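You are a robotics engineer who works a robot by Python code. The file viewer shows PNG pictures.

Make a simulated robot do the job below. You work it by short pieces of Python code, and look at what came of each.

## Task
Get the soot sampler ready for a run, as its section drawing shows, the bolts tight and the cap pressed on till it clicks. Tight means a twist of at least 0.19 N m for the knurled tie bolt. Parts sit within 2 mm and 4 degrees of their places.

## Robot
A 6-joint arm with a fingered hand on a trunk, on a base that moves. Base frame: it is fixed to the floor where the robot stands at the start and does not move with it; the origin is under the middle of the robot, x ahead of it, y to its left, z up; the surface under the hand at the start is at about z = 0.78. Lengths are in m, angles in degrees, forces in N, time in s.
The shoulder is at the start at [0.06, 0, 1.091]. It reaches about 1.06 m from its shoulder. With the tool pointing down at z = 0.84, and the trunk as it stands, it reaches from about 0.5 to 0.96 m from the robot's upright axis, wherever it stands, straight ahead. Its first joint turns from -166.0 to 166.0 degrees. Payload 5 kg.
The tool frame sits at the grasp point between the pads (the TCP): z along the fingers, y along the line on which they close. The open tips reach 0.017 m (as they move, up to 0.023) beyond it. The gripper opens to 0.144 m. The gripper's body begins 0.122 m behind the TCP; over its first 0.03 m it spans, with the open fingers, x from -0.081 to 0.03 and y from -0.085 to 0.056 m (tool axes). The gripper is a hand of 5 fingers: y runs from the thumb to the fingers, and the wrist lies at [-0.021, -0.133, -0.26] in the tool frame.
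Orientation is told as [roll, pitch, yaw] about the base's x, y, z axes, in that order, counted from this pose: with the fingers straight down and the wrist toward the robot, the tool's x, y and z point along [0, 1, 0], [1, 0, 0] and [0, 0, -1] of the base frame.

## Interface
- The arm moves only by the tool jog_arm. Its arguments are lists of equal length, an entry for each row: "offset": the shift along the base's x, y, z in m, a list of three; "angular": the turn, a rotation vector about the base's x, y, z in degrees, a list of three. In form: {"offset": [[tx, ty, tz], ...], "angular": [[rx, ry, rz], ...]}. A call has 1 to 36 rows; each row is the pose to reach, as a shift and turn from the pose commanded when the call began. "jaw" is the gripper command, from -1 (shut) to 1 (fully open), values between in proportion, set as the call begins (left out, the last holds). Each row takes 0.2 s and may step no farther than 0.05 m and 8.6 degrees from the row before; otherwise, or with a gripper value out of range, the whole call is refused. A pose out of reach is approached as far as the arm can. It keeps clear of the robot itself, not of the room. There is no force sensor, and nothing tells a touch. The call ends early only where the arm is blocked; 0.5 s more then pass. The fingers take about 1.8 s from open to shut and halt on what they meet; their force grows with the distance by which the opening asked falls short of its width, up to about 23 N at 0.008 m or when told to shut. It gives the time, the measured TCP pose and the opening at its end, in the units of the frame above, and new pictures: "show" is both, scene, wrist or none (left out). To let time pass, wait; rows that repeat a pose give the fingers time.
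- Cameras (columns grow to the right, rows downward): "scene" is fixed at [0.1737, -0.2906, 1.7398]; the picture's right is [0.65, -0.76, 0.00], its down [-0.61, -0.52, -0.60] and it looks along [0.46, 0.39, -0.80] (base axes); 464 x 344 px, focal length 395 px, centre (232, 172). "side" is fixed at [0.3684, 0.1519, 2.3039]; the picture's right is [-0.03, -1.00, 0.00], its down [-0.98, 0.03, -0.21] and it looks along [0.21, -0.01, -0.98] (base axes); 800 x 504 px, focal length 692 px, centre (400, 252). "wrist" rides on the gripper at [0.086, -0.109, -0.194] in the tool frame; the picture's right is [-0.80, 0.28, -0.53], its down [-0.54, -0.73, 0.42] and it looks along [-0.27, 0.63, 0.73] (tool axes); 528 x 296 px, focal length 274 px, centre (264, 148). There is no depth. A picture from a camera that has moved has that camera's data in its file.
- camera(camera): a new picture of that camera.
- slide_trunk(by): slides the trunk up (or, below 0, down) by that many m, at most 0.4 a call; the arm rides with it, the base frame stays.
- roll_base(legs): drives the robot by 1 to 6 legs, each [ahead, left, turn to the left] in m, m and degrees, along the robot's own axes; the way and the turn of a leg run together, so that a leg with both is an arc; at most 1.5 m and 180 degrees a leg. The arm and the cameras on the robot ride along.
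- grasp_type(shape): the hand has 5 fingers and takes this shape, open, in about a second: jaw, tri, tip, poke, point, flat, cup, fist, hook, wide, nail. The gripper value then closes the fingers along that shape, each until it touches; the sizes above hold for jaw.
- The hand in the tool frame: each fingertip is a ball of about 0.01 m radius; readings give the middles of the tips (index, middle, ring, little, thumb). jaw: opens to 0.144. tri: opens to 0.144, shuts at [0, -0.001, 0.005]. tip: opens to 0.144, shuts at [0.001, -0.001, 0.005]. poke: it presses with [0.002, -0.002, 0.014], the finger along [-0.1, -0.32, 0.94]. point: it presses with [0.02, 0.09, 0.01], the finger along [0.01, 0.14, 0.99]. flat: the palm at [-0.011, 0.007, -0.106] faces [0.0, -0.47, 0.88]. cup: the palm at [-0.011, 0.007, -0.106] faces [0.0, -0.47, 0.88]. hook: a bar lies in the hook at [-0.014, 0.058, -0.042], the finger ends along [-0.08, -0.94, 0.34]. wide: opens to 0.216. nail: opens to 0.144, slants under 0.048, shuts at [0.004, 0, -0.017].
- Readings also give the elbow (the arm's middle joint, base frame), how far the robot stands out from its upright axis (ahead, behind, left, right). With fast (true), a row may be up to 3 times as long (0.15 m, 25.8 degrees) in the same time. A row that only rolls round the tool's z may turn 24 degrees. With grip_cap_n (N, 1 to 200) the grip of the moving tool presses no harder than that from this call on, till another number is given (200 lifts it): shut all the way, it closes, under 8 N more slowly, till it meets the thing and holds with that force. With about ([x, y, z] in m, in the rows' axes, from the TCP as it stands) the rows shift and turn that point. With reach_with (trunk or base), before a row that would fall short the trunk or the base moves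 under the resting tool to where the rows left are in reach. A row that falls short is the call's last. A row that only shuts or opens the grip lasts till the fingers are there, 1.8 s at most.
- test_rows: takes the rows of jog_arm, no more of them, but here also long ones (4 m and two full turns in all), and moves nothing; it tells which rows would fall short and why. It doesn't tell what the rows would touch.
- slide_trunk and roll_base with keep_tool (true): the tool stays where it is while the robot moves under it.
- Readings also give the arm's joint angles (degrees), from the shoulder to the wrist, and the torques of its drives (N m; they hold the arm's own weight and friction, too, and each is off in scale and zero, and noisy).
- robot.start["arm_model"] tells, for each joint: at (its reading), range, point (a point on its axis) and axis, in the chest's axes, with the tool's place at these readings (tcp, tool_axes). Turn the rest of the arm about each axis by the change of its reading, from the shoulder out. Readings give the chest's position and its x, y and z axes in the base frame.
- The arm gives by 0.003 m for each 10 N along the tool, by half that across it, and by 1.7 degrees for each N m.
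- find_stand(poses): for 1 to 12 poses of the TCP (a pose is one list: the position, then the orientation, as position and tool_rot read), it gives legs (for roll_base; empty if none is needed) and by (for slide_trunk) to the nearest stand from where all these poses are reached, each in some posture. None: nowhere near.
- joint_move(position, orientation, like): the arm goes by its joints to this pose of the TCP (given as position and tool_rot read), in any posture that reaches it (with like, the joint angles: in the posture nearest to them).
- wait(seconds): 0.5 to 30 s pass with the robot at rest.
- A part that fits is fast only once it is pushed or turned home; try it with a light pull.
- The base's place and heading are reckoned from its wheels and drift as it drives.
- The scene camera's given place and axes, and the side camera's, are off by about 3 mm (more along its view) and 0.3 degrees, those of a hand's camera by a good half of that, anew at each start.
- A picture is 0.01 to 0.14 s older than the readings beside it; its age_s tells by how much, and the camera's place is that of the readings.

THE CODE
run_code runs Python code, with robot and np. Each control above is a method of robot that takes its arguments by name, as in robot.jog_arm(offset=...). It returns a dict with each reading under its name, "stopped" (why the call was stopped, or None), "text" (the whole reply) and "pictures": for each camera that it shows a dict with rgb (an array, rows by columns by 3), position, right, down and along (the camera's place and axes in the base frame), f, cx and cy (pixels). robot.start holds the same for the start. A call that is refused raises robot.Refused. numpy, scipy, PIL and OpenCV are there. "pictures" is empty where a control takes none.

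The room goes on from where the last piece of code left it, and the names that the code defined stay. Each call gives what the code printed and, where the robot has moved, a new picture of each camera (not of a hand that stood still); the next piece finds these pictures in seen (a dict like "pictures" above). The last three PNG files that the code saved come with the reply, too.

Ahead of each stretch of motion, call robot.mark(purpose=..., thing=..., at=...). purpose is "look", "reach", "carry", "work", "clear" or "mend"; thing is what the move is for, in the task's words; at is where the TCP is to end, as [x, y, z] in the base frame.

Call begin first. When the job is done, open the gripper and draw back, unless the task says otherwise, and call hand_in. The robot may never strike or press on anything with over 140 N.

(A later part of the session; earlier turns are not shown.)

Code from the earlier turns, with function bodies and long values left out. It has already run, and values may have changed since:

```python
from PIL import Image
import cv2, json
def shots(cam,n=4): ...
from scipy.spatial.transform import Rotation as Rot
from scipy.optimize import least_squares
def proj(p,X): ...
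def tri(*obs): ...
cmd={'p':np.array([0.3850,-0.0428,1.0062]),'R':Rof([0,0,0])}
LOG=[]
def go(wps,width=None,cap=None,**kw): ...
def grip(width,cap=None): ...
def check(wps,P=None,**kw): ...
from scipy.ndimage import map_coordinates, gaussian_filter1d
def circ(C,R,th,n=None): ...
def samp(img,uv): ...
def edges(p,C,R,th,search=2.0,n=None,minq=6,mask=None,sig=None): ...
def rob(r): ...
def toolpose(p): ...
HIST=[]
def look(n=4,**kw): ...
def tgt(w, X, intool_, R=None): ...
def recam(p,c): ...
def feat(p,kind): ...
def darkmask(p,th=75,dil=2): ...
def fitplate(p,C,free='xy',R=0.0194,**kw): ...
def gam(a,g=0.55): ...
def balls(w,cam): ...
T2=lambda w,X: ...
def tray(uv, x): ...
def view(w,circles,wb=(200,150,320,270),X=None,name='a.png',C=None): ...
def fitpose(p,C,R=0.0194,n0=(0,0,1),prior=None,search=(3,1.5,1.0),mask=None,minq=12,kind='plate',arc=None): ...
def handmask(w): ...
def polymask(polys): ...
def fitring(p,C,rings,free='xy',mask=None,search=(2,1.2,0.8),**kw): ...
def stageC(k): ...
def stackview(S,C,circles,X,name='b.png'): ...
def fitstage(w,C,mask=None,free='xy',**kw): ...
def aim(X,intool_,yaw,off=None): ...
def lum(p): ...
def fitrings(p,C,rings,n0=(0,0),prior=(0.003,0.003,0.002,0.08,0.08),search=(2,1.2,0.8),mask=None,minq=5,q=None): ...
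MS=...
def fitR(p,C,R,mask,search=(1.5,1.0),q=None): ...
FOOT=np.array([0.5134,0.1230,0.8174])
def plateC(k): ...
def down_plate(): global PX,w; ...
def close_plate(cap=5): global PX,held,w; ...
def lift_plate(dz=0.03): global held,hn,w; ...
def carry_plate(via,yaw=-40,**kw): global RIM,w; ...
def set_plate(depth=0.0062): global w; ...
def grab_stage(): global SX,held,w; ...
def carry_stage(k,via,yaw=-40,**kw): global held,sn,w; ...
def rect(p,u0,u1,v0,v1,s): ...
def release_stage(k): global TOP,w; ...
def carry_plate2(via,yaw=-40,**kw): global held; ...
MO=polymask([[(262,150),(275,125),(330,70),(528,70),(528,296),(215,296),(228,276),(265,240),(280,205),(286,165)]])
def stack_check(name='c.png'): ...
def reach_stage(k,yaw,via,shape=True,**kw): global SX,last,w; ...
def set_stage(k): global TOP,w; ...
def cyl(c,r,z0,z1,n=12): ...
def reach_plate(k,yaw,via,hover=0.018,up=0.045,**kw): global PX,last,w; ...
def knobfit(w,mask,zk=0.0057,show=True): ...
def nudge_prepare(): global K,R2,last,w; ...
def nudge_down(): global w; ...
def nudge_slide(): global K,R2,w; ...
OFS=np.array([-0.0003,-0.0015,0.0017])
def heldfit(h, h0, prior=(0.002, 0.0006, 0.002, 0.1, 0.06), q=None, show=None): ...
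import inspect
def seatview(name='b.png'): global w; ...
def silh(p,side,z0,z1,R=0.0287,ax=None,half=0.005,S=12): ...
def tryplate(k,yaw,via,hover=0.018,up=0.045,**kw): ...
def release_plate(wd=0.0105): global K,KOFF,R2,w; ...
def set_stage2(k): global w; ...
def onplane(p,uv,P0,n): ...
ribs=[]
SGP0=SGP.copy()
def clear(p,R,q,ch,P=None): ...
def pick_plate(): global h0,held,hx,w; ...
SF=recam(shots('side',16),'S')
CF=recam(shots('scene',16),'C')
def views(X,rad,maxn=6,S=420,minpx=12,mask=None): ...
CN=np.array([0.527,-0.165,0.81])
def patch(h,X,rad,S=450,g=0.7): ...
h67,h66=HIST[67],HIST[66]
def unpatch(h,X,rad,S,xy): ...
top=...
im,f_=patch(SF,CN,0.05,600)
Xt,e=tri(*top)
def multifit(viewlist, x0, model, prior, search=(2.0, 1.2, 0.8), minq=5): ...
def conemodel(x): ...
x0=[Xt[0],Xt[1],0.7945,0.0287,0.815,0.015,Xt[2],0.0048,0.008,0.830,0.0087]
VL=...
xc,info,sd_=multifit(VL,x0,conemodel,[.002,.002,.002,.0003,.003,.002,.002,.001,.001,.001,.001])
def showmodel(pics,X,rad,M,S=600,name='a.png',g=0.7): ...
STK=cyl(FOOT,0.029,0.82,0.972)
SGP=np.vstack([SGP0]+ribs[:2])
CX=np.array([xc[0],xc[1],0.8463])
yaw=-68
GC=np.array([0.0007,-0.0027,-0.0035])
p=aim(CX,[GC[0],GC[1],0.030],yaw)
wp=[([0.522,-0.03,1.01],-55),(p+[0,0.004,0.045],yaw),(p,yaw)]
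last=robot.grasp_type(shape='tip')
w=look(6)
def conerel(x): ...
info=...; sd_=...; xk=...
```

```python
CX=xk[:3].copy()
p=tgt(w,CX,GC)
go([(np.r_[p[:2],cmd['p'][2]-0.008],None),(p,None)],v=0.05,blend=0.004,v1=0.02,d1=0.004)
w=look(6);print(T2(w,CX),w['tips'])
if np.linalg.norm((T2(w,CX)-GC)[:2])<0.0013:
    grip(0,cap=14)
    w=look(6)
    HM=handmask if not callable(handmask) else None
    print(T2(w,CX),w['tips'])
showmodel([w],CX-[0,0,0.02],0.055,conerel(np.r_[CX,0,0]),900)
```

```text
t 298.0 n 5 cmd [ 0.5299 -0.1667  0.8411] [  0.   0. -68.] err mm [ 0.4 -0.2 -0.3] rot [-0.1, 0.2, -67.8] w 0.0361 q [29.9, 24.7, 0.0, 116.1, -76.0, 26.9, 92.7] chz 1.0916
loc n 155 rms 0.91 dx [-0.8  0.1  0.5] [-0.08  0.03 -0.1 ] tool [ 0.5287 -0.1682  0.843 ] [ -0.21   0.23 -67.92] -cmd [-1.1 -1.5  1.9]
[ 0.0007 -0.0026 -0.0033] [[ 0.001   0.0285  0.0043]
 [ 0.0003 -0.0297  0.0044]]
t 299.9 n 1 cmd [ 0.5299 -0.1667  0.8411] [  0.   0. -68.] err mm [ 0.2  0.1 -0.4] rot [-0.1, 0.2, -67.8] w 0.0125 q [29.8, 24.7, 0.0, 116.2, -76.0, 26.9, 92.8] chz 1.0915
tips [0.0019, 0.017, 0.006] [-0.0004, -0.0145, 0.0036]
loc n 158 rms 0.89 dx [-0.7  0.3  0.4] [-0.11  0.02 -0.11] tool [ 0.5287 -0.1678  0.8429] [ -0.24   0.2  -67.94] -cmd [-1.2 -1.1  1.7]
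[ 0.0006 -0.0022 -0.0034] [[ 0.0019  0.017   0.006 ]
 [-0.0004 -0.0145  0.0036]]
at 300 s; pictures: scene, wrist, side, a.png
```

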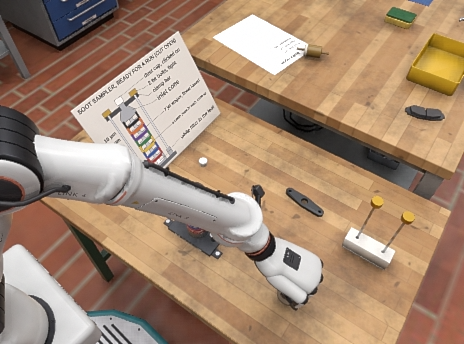

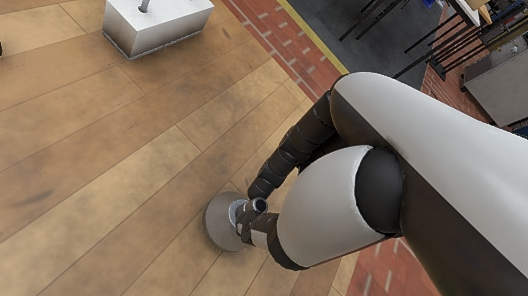

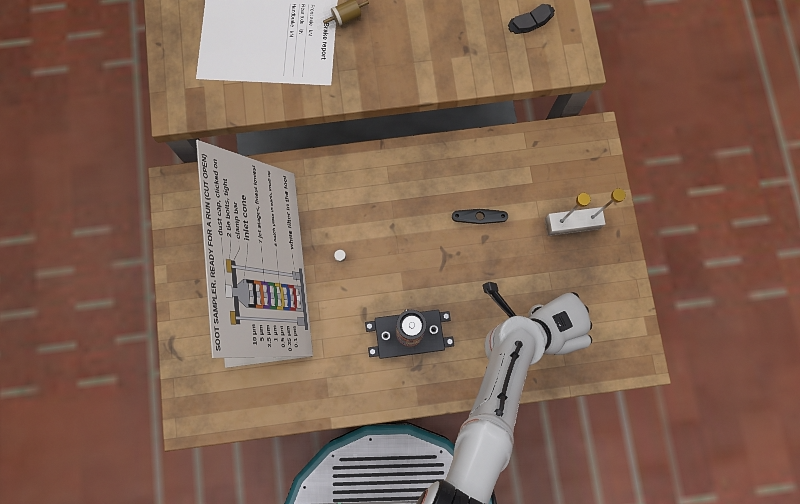

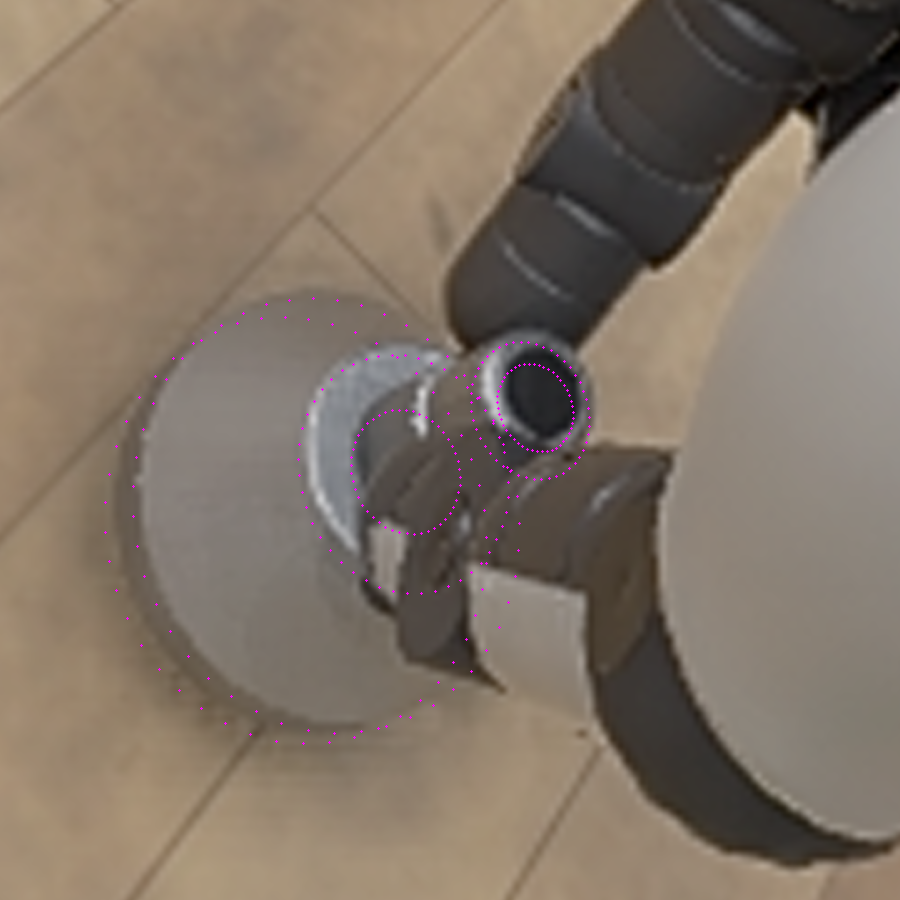

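```python
def maskfrom(h,X,rad,S,polys,base=None):
    m=np.zeros((296,528),np.uint8)
    for po in polys: cv2.fillPoly(m,[np.round(np.array([unpatch(h,X,rad,S,q) for q in po])).astype(np.int32)],1)
    return m>0
Xp=CX-[0,0,0.02]
MK=maskfrom(w,Xp,0.055,900,[[(350,500),(410,430),(480,440),(560,450),(900,430),(900,900),(480,720),(385,670),(345,600)],[(435,290),(640,0),(900,0),(900,430),(620,400),(590,340),(520,320),(460,365)]])
CV=[(0,0,110),(1,0,110),(2,0,180)]
xk,info,sd_=multifit([(w,CV,MK,1)],np.r_[CX+w['tR']@[0,0.0015,0],0,0],conerel,[.002,.002,1e-5,0.03,0.03]);held=T2(w,xk[:3]);print(xk,np.degrees(xk[3:]),info,sd_,held)
showmodel([w],Xp,0.055,conerel(xk),900,'b.png')
TOP=np.array([0.5142,0.1227,0.9706])
robot.mark(purpose='carry',thing='inlet cone',at=[0.515,0.121,1.025])
HC=0.0599
p=aim(TOP+[0,0,HC+0.013],held,-40,OFS)
wp=[(cmd['p']+[0,0.004,0.09],None),([0.519,0.015,p[2]+0.016],-52),(p+[0,0,0.014],-40),(p,-40)]
check(wp,v=0.16,acc=0.3,blend=0.06)
go(wp,v=0.16,acc=0.3,blend=0.06,v0=0.04,d0=0.004)
w=look(8)
xk,info,sd_=multifit([(w,CV,MK,1)],np.r_[w['tp']+w['tR']@held,0,0],conerel,[.001,.001,0.0005,0.06,0.06]);print(xk,np.degrees(xk[3:]),info,sd_,T2(w,xk[:3]))
M=conerel(xk);print('spigot off',(M[4][0]-M[4][2]*0.004-TOP)*1e3)
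showmodel([w],xk[:3]-[0,0,0.03],0.055,M+[(TOP,0.0287,None)],900,'a.png')
```

```text
[ 0.5291 -0.1676  0.8463  0.0082 -0.012 ] [ 0.4702 -0.6858] [(0, 35, -0.08, 0.16), (1, 27, 0.17, 0.3), (2, 72, -0.07, 0.08)] [0.0001 0.0001 0.     0.0028 0.003 ] [ 0.0004 -0.0001 -0.0034]
rows 16 qmin [ -2. -13.   0. 116. -76.  27.  50.] qmax [ 30.  24.   0. 129. -49.  49.  93.] maxstep [4. 4. 0. 2. 6. 2. 8.] clear [0.201 0.218 0.15 ]
every row is in reach
fingertips at the last pose, as now bent (base frame): [[0.529, 0.114, 1.033], [0.503, 0.118, 1.114], [0.485, 0.103, 1.124], [0.474, 0.091, 1.133], [0.504, 0.133, 1.034]]
t 303.6 n 16 cmd [0.5143 0.1238 1.0384] [  0.   0. -40.] err mm [-0.1 -0.   0.4] rot [0.1, 0.0, -40.0] w 0.0124 q [-1.7, -12.4, 0.0, 128.6, -50.1, 47.5, 53.2] chz 1.0894
loc n 426 rms 0.8 dx [ 0.2 -0.7 -0.5] [-0.22 -0.   -0.05] tool [0.514  0.1227 1.0397] [ -0.23  -0.19 -40.04] -cmd [-0.3 -1.2  1.3]
[ 0.5141  0.1235  1.0435 -0.0065 -0.0082] [-0.3704 -0.4689] [(0, 23, -0.1, 0.1), (1, 25, 0.03, 0.16), (2, 72, -0.08, 0.13)] [0.0001 0.0003 0.0004 0.0025 0.0052] [ 0.0007 -0.0004 -0.0038]
spigot off [0.3008 1.3083 9.0504]
at 304 s; pictures: scene, wrist, side, b.png, a.png
```

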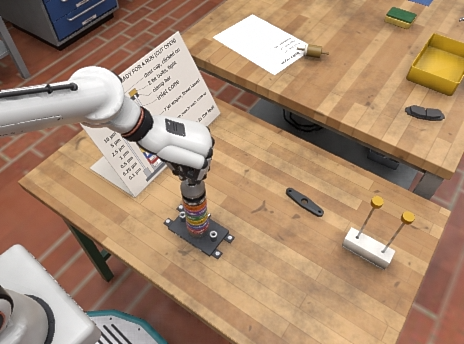

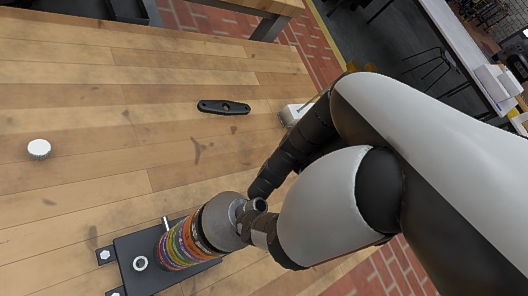

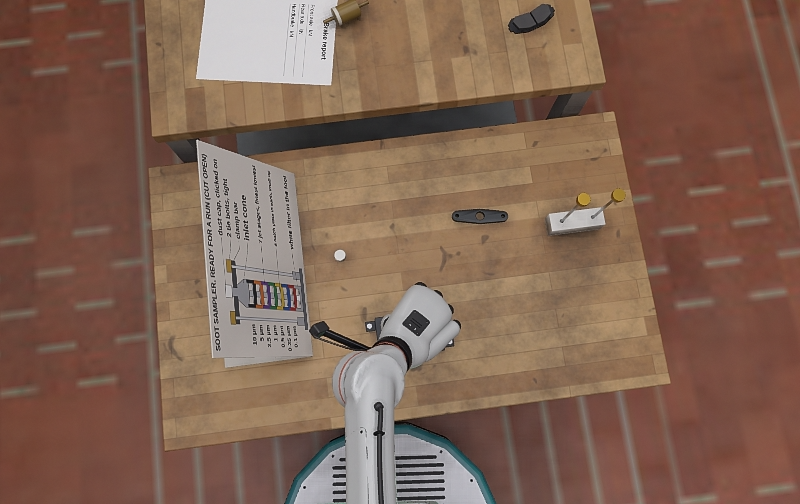

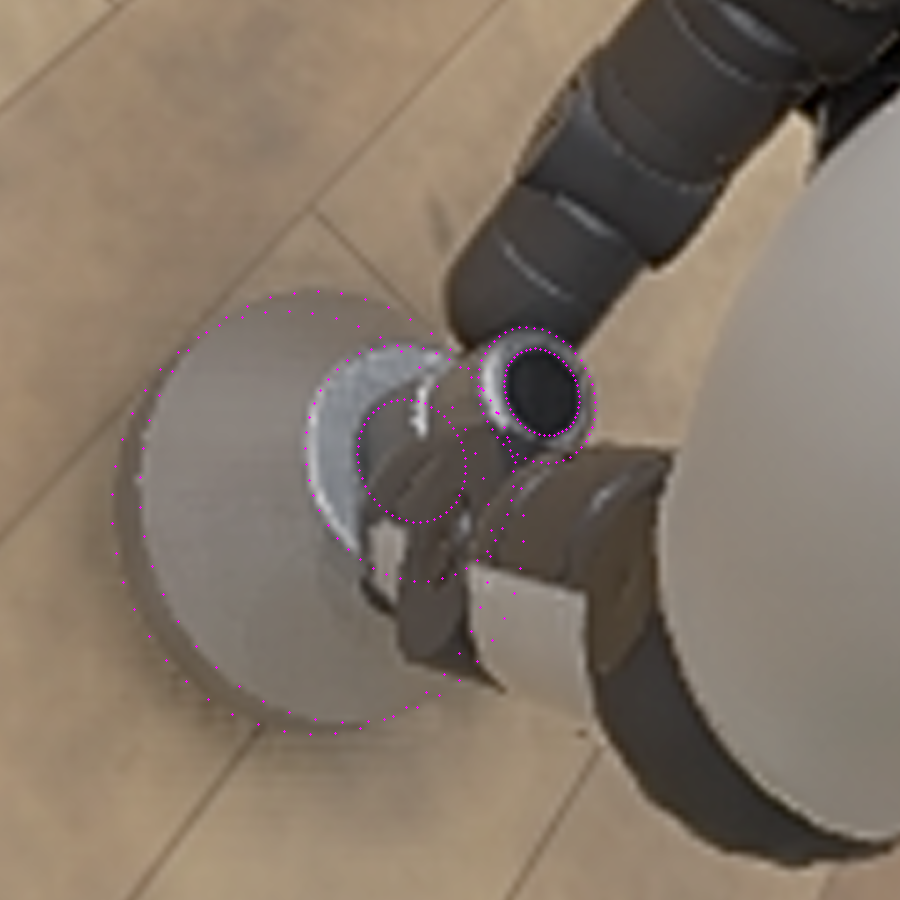

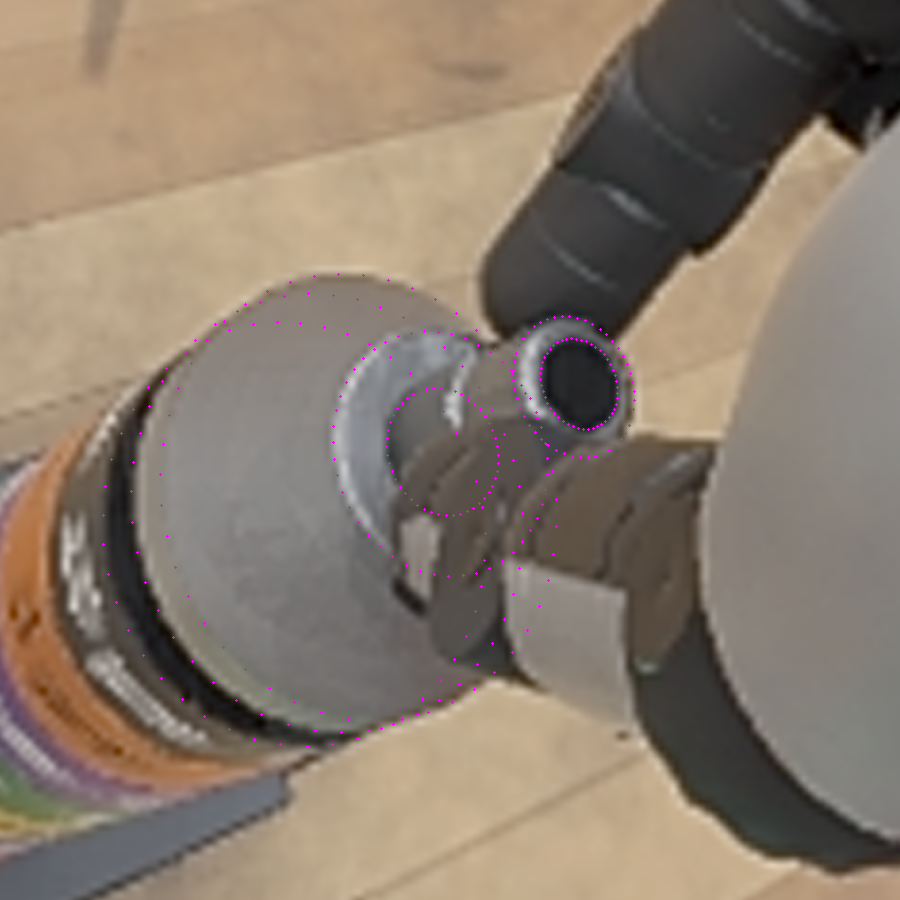

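```python
robot.mark(purpose='carry',thing='inlet cone',at=[0.514,0.123,1.025])
sp=T2(w,M[4][0]+[0,-0.0002,0])   # seat centre in the tool frame
pa=tgt(w,TOP+[0,0,0.0075],sp);pb=tgt(w,TOP+[0,0,0.0018],sp);pc=tgt(w,np.array([0.5132,0.1231,TOP[2]-0.0003]),sp)
print(pa,pb,pc)
go([(pa,None),(pb,None),(pc,None)],v=0.015,blend=0.001,v1=0.005,d1=0.006)
print(last['fingertips'][0],last['fingertips'][4],last['joint torques'],LOG[-2][2]['joint torques'])
w=look(8)
xk,info,sd_=multifit([(w,CV,MK,1)],np.r_[w['tp']+w['tR']@np.array([0.0006,-0.0003,-0.0036]),0,0],conerel,[.001,.001,0.001,0.06,0.06]);print(xk,np.degrees(xk[3:]),info,sd_,T2(w,xk[:3]))
M=conerel(xk);print('seat off',(M[4][0]-np.r_[FOOT[:2],TOP[2]])*1e3)
C=recam(shots('scene',8),'C')
showmodel([w,C],xk[:3]-[0,0,0.04],0.055,M+[(np.r_[FOOT[:2],TOP[2]-0.022*i],0.0287,None) for i in(1,2)],800,'a.png')
```

```text
[0.514  0.1228 1.0328] [0.514  0.1228 1.0271] [0.513  0.1232 1.025 ]
t 306.0 n 9 cmd [0.513  0.1232 1.025 ] [  0.   0. -40.] err mm [ 0.4 -0.2  1.7] rot [0.2, 0.0, -40.0] w 0.0117 q [-1.5, -11.7, 0.0, 129.9, -50.9, 45.6, 55.5] chz 1.0894
[0.0019, 0.017, 0.006] [0.0009, -0.0138, 0.0041] [0.56, -12.81, -1.65, -16.81, -1.12, -0.91, -0.2] [0.93, -14.1, -1.76, -18.09, -1.13, -1.37, -0.18]
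loc n 440 rms 0.79 dx [-0.9 -0.6  0.4] [-0.27 -0.04 -0.01] tool [0.5133 0.1221 1.0273] [ -0.13  -0.19 -40.02] -cmd [ 0.3 -1.1  2.3]
[ 0.5138  0.1233  1.0314 -0.0023  0.001 ] [-0.1341  0.0598] [(0, 27, 0.03, 0.2), (1, 26, -0.03, 0.16), (2, 71, -0.08, 0.18)] [0.0001 0.0004 0.0006 0.0025 0.0058] [ 0.0013 -0.0003 -0.0041]
seat off [0.5896 0.2314 0.9317]
at 306 s; pictures: scene, wrist, side, a.png
```

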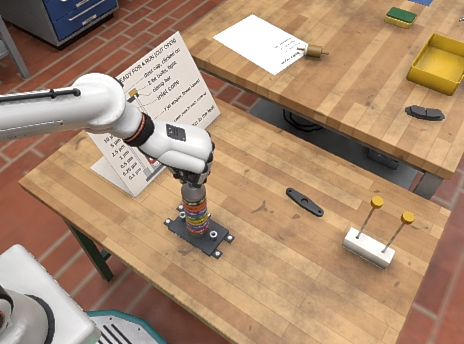

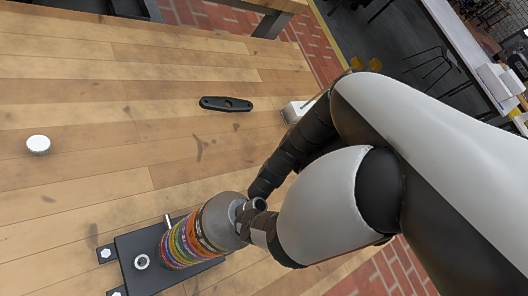

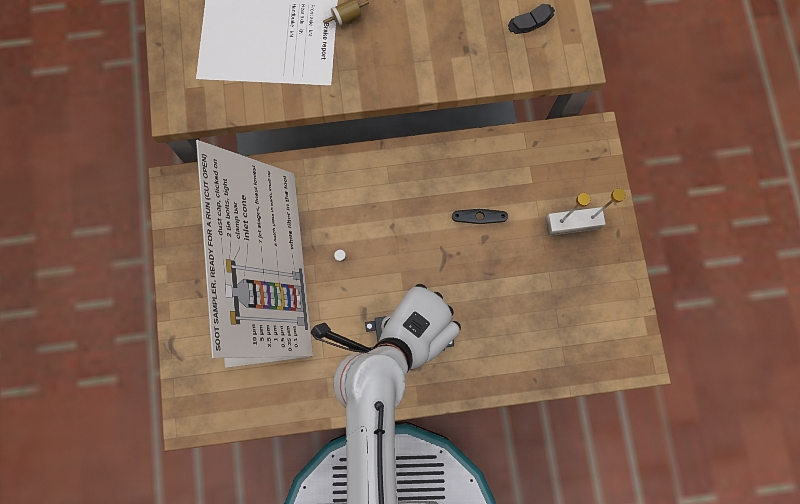

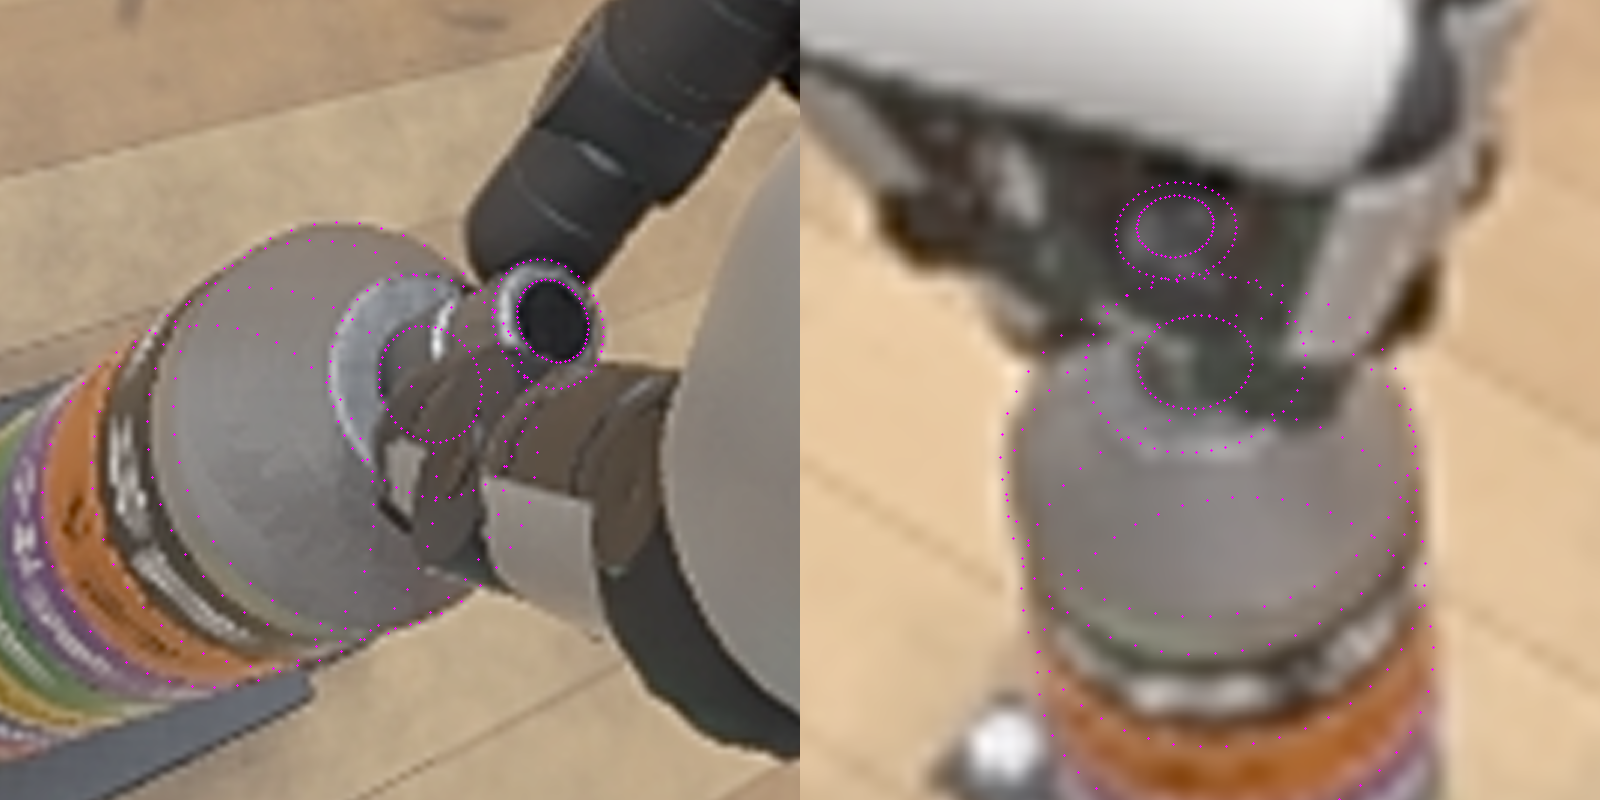

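```python
robot.mark(purpose='clear',thing='inlet cone',at=[0.513,0.123,1.063])
grip(0.032)
go([(cmd['p']+[0,0,0.038],None)],v=0.1)
w=look(8)
MK2=MO.copy()
showmodel([w],xk[:3]-[0,0,0.03],0.055,conerel(xk),900,'b.png')
MK2=maskfrom(w,xk[:3]-[0,0,0.03],0.055,900,[[(470,520),(560,480),(900,480),(900,900),(520,800),(460,680)]])
xk,info,sd_=multifit([(w,[(0,0,110),(1,0,110),(2,0,180),(3,0,70)],MK2,1)],np.r_[xk[:3],0,0],conerel,[.001,.001,0.002,0.03,0.03]);print(xk,np.degrees(xk[3:]),info,sd_)
xk0,info,sd_=multifit([(w,[(0,0,110),(1,0,110),(2,0,180),(3,0,70)],MK2,1)],np.r_[xk[:2],0.9706+0.0599,0,0],conerel,[.002,.002,1e-5,1e-4,1e-4]);print(xk0,info)
C=recam(shots('scene',8),'C')
showmodel([w,C],xk[:3]-[0,0,0.04],0.055,conerel(xk0)+[(np.r_[FOOT[:2],TOP[2]-0.022*i],0.0287,None) for i in(1,2)],800,'a.png')
```

```text
t 308.1 n 1 cmd [0.513  0.1232 1.025 ] [  0.   0. -40.] err mm [-0.6 -1.4  0.2] rot [0.2, 0.0, -40.0] w 0.0312 q [-1.5, -11.7, 0.0, 130.1, -51.0, 45.3, 55.8] chz 1.0894
tips [0.0001, 0.0264, 0.0063] [-0.0005, -0.0272, 0.0047]
t 309.2 n 3 cmd [0.513  0.1232 1.063 ] [  0.   0. -40.] err mm [ 1.1 -0.1 -1.3] rot [0.2, -0.1, -40.0] w 0.0312 q [-1.4, -13.9, 0.0, 126.4, -48.5, 50.9, 48.8] chz 1.0893
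loc n 419 rms 0.8 dx [ 0.2 -0.3 -2.3] [-0.28  0.02  0.  ] tool [0.5134 0.1214 1.0642] [ -0.14  -0.22 -40.06] -cmd [ 0.4 -1.8  1.2]
[ 0.5139  0.1234  1.0315 -0.0018 -0.0005] [-0.1023 -0.0304] [(0, 25, 0.16, 0.28), (1, 37, 0.05, 0.2), (2, 72, -0.09, 0.09), (3, 28, -0.39, 0.39)] [0.0001 0.0005 0.0008 0.0028 0.0053]
[ 0.514   0.1229  1.0305 -0.     -0.    ] [(0, 26, -0.01, 0.18), (1, 37, 0.05, 0.19), (2, 72, -0.08, 0.08), (3, 28, -0.45, 0.45)]
at 309 s; pictures: scene, wrist, side, b.png, a.png
```

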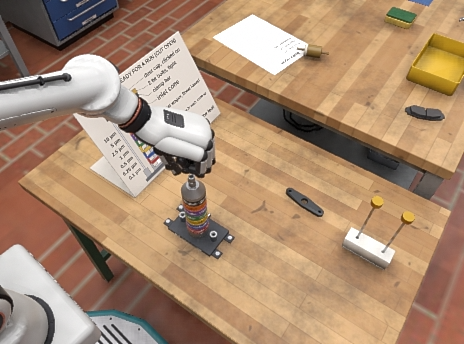

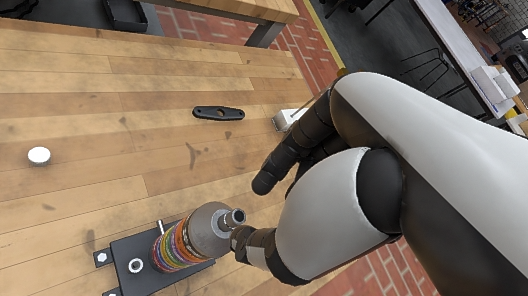

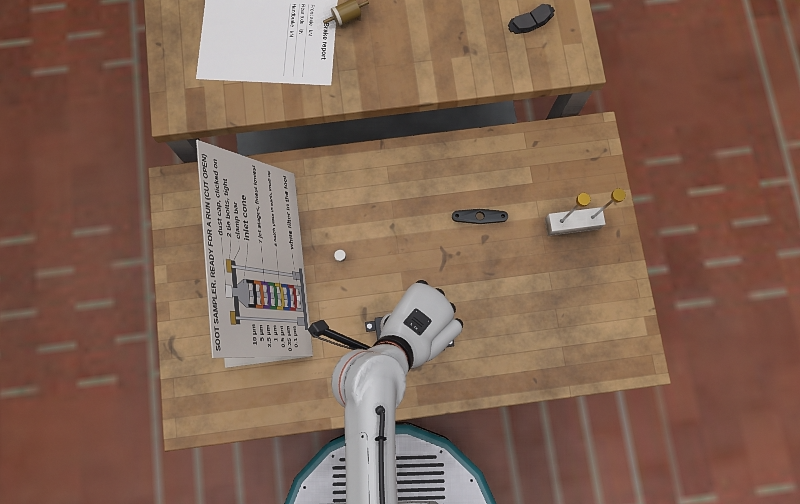

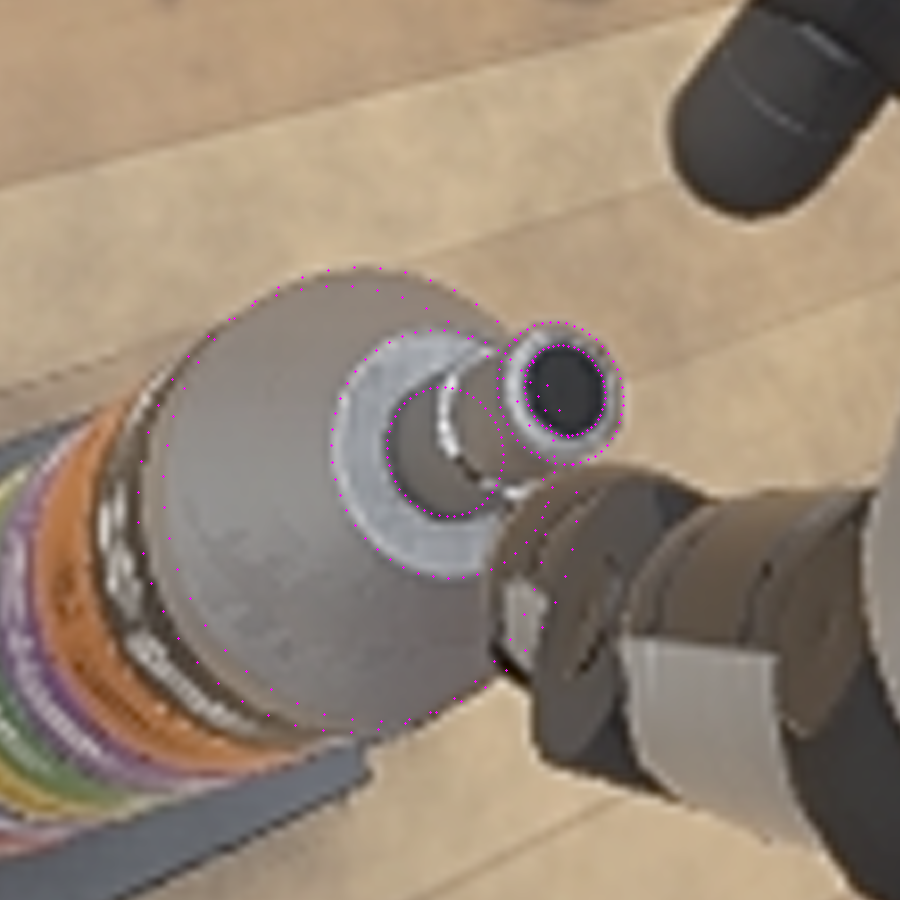

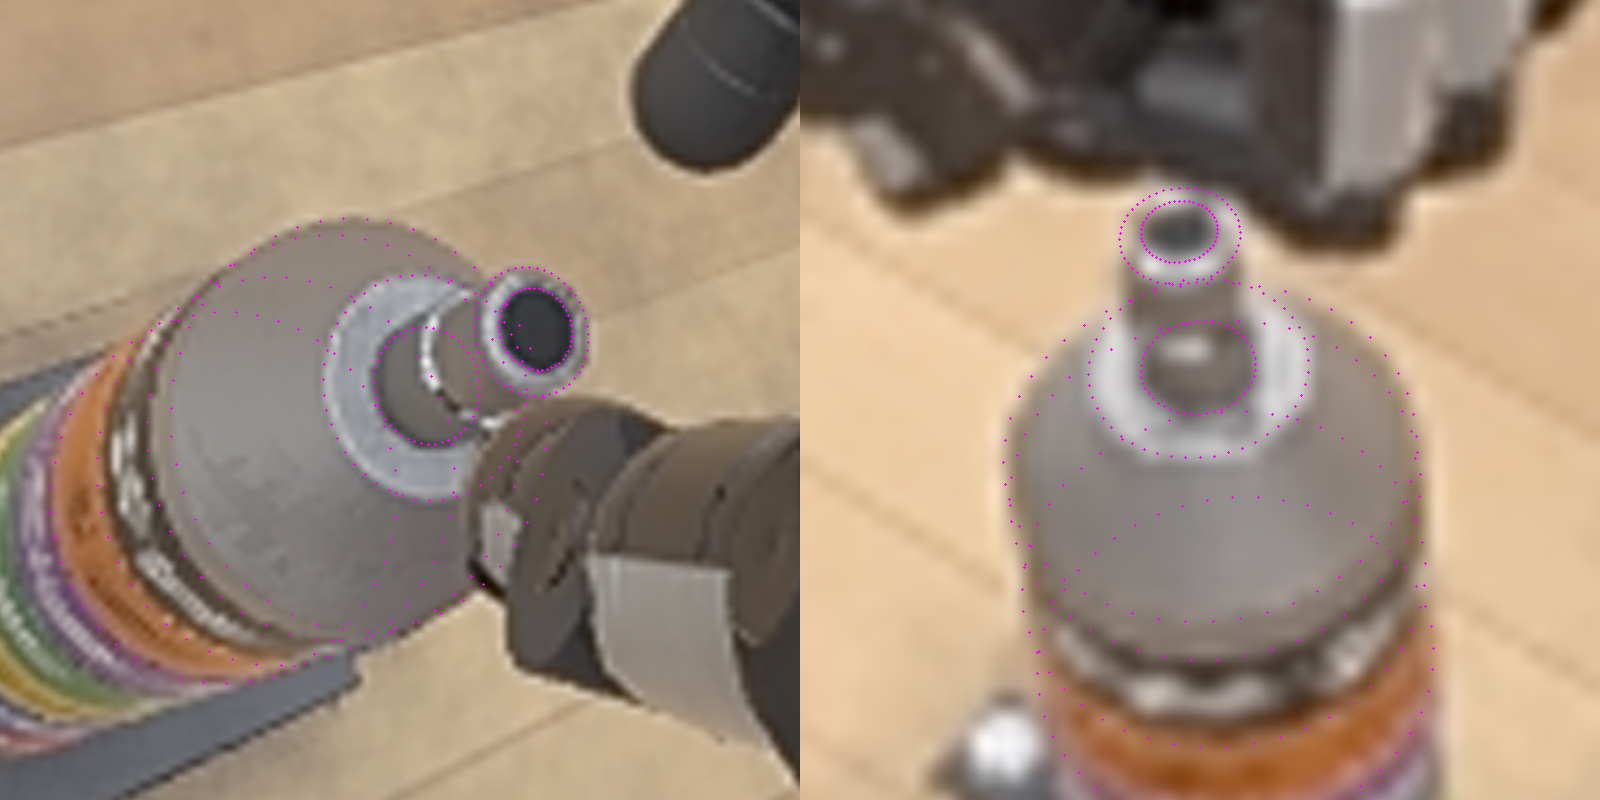

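```python
CT=np.array([0.5139,0.1230,1.0307]);WC=w
BR=np.array([0.7746,-0.043,0.79])
v_=views(BR,0.07);print([(i,round(d,3),u.round()) for d,i,u,r in v_][:12])
ims=[patch(HIST[i],BR,0.075,600,0.55)[0] for d,i,u,r in v_[:4]]+[patch(SF,BR,0.075,600,0.55)[0],patch(CF,BR,0.075,600,0.55)[0]]
Image.fromarray(np.vstack([np.hstack(ims[:3]),np.hstack(ims[3:])])).save('a.png')
```

```text
[(52, np.float64(0.229), array([124.,  89.])), (51, np.float64(0.252), array([117., 109.])), (17, np.float64(0.425), array([287.,  28.])), (16, np.float64(0.425), array([286.,  28.])), (15, np.float64(0.439), array([279.,  36.])), (31, np.float64(0.443), array([279.,  40.])), (24, np.float64(0.446), array([278.,  42.])), (18, np.float64(0.449), array([274.,  43.])), (30, np.float64(0.455), array([274.,  47.])), (23, np.float64(0.456), array([274.,  47.])), (42, np.float64(0.459), array([272.,  48.])), (36, np.float64(0.462), array([271.,  50.]))]
at 309 s; pictures: a.png
```

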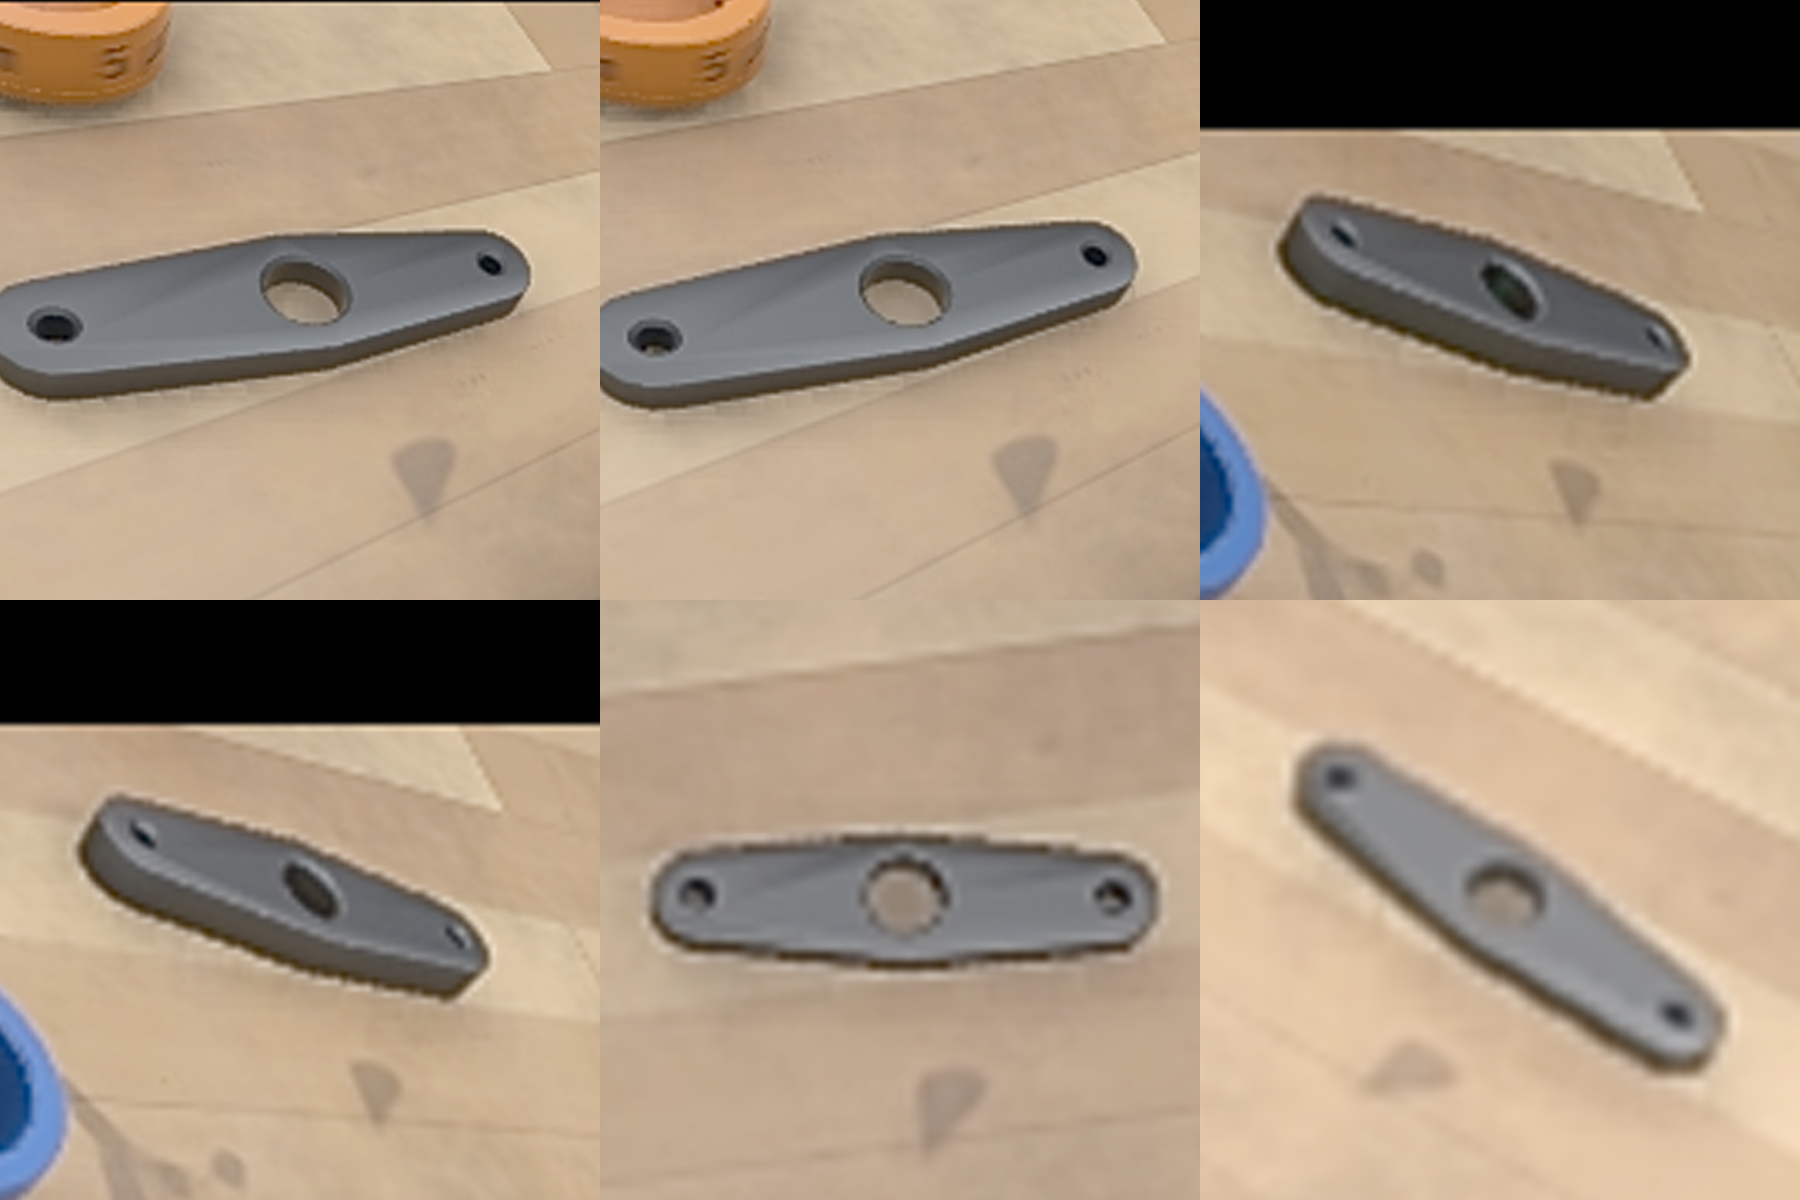

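```python
def edgesP(p,A,B,search=2.0,minq=6,mask=None,pol=0):
    a=proj(p,A);t=proj(p,B)-a;N=np.c_[t[:,1],-t[:,0]];N/=np.linalg.norm(N,axis=1)[:,None]
    T=np.c_[-N[:,1],N[:,0]];s=np.arange(-search-1.5,search+1.51,0.125)
    pr=sum(samp(p['rgb'],a[:,None]+s[None,:,None]*N[:,None]+k*T[:,None]) for k in(-0.5,0,0.5))/3
    gg=gaussian_filter1d(pr,3.5,axis=1,order=1)*8;g=np.linalg.norm(gg,axis=-1)
    if pol: g=g*(np.sign(gg.sum(-1))==pol)
    pk=np.zeros_like(g,bool);pk[:,1:-1]=(g[:,1:-1]>=g[:,2:])&(g[:,1:-1]>g[:,:-2])
    sc_=np.where(pk&(np.abs(s)<=search),g*np.exp(-0.5*(s/(search*0.7))**2),0);i=sc_.argmax(1);q=g[np.arange(len(a)),i]
    uv=a+s[i][:,None]*N;H_,W_=p['rgb'].shape[:2]
    good=(sc_.max(1)>0)&(q>minq)&(uv[:,0]>2)&(uv[:,0]<W_-2)&(uv[:,1]>2)&(uv[:,1]<H_-2)
    if mask is not None: good&=~mask[np.clip(uv[:,1].astype(int),0,H_-1),np.clip(uv[:,0].astype(int),0,W_-1)]
    return good,uv,N
def baroutline(Lh,Re,Rm):
    al=np.arcsin((Rm-Re)/Lh);P_=[];Nn=[]
    def arc(c,R,a0,a1,n):
        for a in np.linspace(a0,a1,n,endpoint=False): P_.append([c+R*np.cos(a),R*np.sin(a)]);Nn.append([np.cos(a),np.sin(a)])
    def line(c0,R0,c1,R1,a,n):
        e=np.array([np.cos(a),np.sin(a)]);A=np.array([c0,0])+R0*e;B=np.array([c1,0])+R1*e
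        for t in np.linspace(0,1,n,endpoint=False): P_.append(A+(B-A)*t);Nn.append(e)
    h=np.pi/2
    arc(Lh,Re,-h+al,h-al,16);line(Lh,Re,0,Rm,h-al,20);arc(0,Rm,h-al,h+al,2);line(0,Rm,-Lh,Re,h+al,20)
    arc(-Lh,Re,h+al,3*h-al,16);line(-Lh,Re,0,Rm,3*h-al,20);arc(0,Rm,3*h-al,3*h+al,2);line(0,Rm,Lh,Re,3*h+al,20)
    return np.array(P_),np.array(Nn)
def barpose(x): return x[:3],Rot.from_rotvec([x[4],x[5],0]).as_matrix()@Rot.from_rotvec([0,0,x[3]]).as_matrix()
def barcurves(x,g):
    # x: top centre(3), heading, tilt(2); g: Lh,Re,Rm,thick,rc,rh,dz of hole throat
    c,R=barpose(x);P_,Nn=baroutline(*g[:3]);W_=lambda P2,z:c+np.c_[P2,np.full(len(P2),z)]@R.T;D=lambda N2:np.c_[N2,np.zeros(len(N2))]@R.T
    th=np.linspace(0,2*np.pi,40,endpoint=False);e=np.c_[np.cos(th),np.sin(th)];e2=e[::2]
    return [(W_(P_,-0.0005),D(Nn)),(W_(P_,-g[3]+0.0005),D(Nn)),(W_(e*g[4],-g[6]),D(e)),(W_(e2*g[5]+[g[0],0],-g[6]),D(e2)),(W_(e2*g[5]-[g[0],0],-g[6]),D(e2))],R[:,2]
def barfit(VL,x0,g0,px,pg,search=(2.0,1.2,0.8),minq=5):
    v=np.r_[x0,g0].astype(float);v0=v.copy();sg=np.r_[px,pg]
    for se in search:
        E=[];Cv,up=barcurves(v[:6],v[6:])
        for p_,mask,wt,use in VL:
            q=lum(p_)
            for i in use:
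                A,Nn=Cv[i];f=np.sum(Nn*(p_['position']-A),1)/np.linalg.norm(p_['position']-A,axis=1)
                ok,uv,N=edgesP(q,A,A+np.cross(up,Nn)*2e-4,se,minq,mask)
                if i==0: ok&=f<0.0
                if i==1: ok&=f>0.03
                if i>=2: ok&=f>-0.12
                if ok.any(): E.append((p_,i,ok,uv[ok],N[ok],wt))
        def res(v):
            Cv,_=barcurves(v[:6],v[6:]);return [np.sum((proj(p_,Cv[i][0][ok])-uv)*N,1) for p_,i,ok,uv,N,wt in E]
        s=least_squares(lambda v:np.r_[np.concatenate([rob(r/0.2)*0.5*e[5] for r,e in zip(res(v),E)]),(v-v0)/sg],v,x_scale=np.maximum(sg,1e-4));v=s.x
    return v[:6],v[6:],[(e[1],len(r),round(float(np.median(r)),2),round(float(np.median(np.abs(r))),2)) for r,e in zip(res(v),E)],np.sqrt(np.diag(np.linalg.inv(s.jac.T@s.jac)))
def showbar(pics,x,g,rad=0.08,S=600,name='a.png',extra=[],gm=0.55):
    o=[]
    for h in pics:
        im,f_=patch(h,x[:3],rad,S,gm)
        for A in [c[0] for c in barcurves(x,g)[0]]+[circ(c,R,np.linspace(0,6.28,30),n) for c,R,n in extra]:
            for u in f_(A): cv2.circle(im,(int(u[0]),int(u[1])),1,(255,0,255),-1)
        o.append(im)
    Image.fromarray(np.hstack(o)).save(name)
ALL=[0,1,2,3,4]
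VL=[(HIST[52],MS,1,ALL),(HIST[51],MS,1,ALL),(HIST[17],MS,1,[0,1]),(HIST[31],MS,1,[0,1]),(SF,None,0.6,[0,1,3,4]),(CF,None,0.6,[0,1])]
xb,gb,info,sd_=barfit(VL,[0.7748,-0.0435,0.7942,np.radians(87.5),0,0],[0.052,0.012,0.017,0.012,0.0095,0.0037,0.001],[.002,.002,.002,.05,1e-4,1e-4],[.001,.002,.002,.002,.002,.001,.0005],search=(2.5,1.5,1.0,0.8))
print(xb,np.degrees(xb[3]),gb,info,sd_)
showbar([HIST[51],SF],xb,gb,0.085,900)
```

```text
[ 0.7746 -0.044   0.7943  1.5375  0.      0.    ] 88.09330729026499 [ 0.0518  0.0117  0.0168  0.012   0.0103  0.0046 -0.0005] [(0, 61, 0.06, 0.18), (1, 53, 0.04, 0.09), (2, 21, 0.04, 0.23), (3, 11, 0.02, 0.05), (4, 10, 0.02, 0.12), (0, 61, -0.06, 0.07), (1, 53, 0.03, 0.09), (2, 21, -0.1, 0.22), (3, 10, 0.1, 0.19), (4, 8, -0.16, 0.16), (0, 59, -0.07, 0.07), (1, 57, -0.07, 0.07), (0, 59, -0.07, 0.07), (1, 57, 0.05, 0.08), (0, 59, -0.07, 0.18), (1, 55, 0.04, 0.08), (3, 11, -0.08, 0.17), (4, 12, 0.11, 0.12), (0, 59, -0.07, 0.08), (1, 56, -0.2, 0.2)] [0.0001 0.0001 0.0001 0.0008 0.0001 0.0001 0.0001 0.0001 0.0001 0.0002 0.0001 0.0001 0.0002]
at 309 s; pictures: a.png
```

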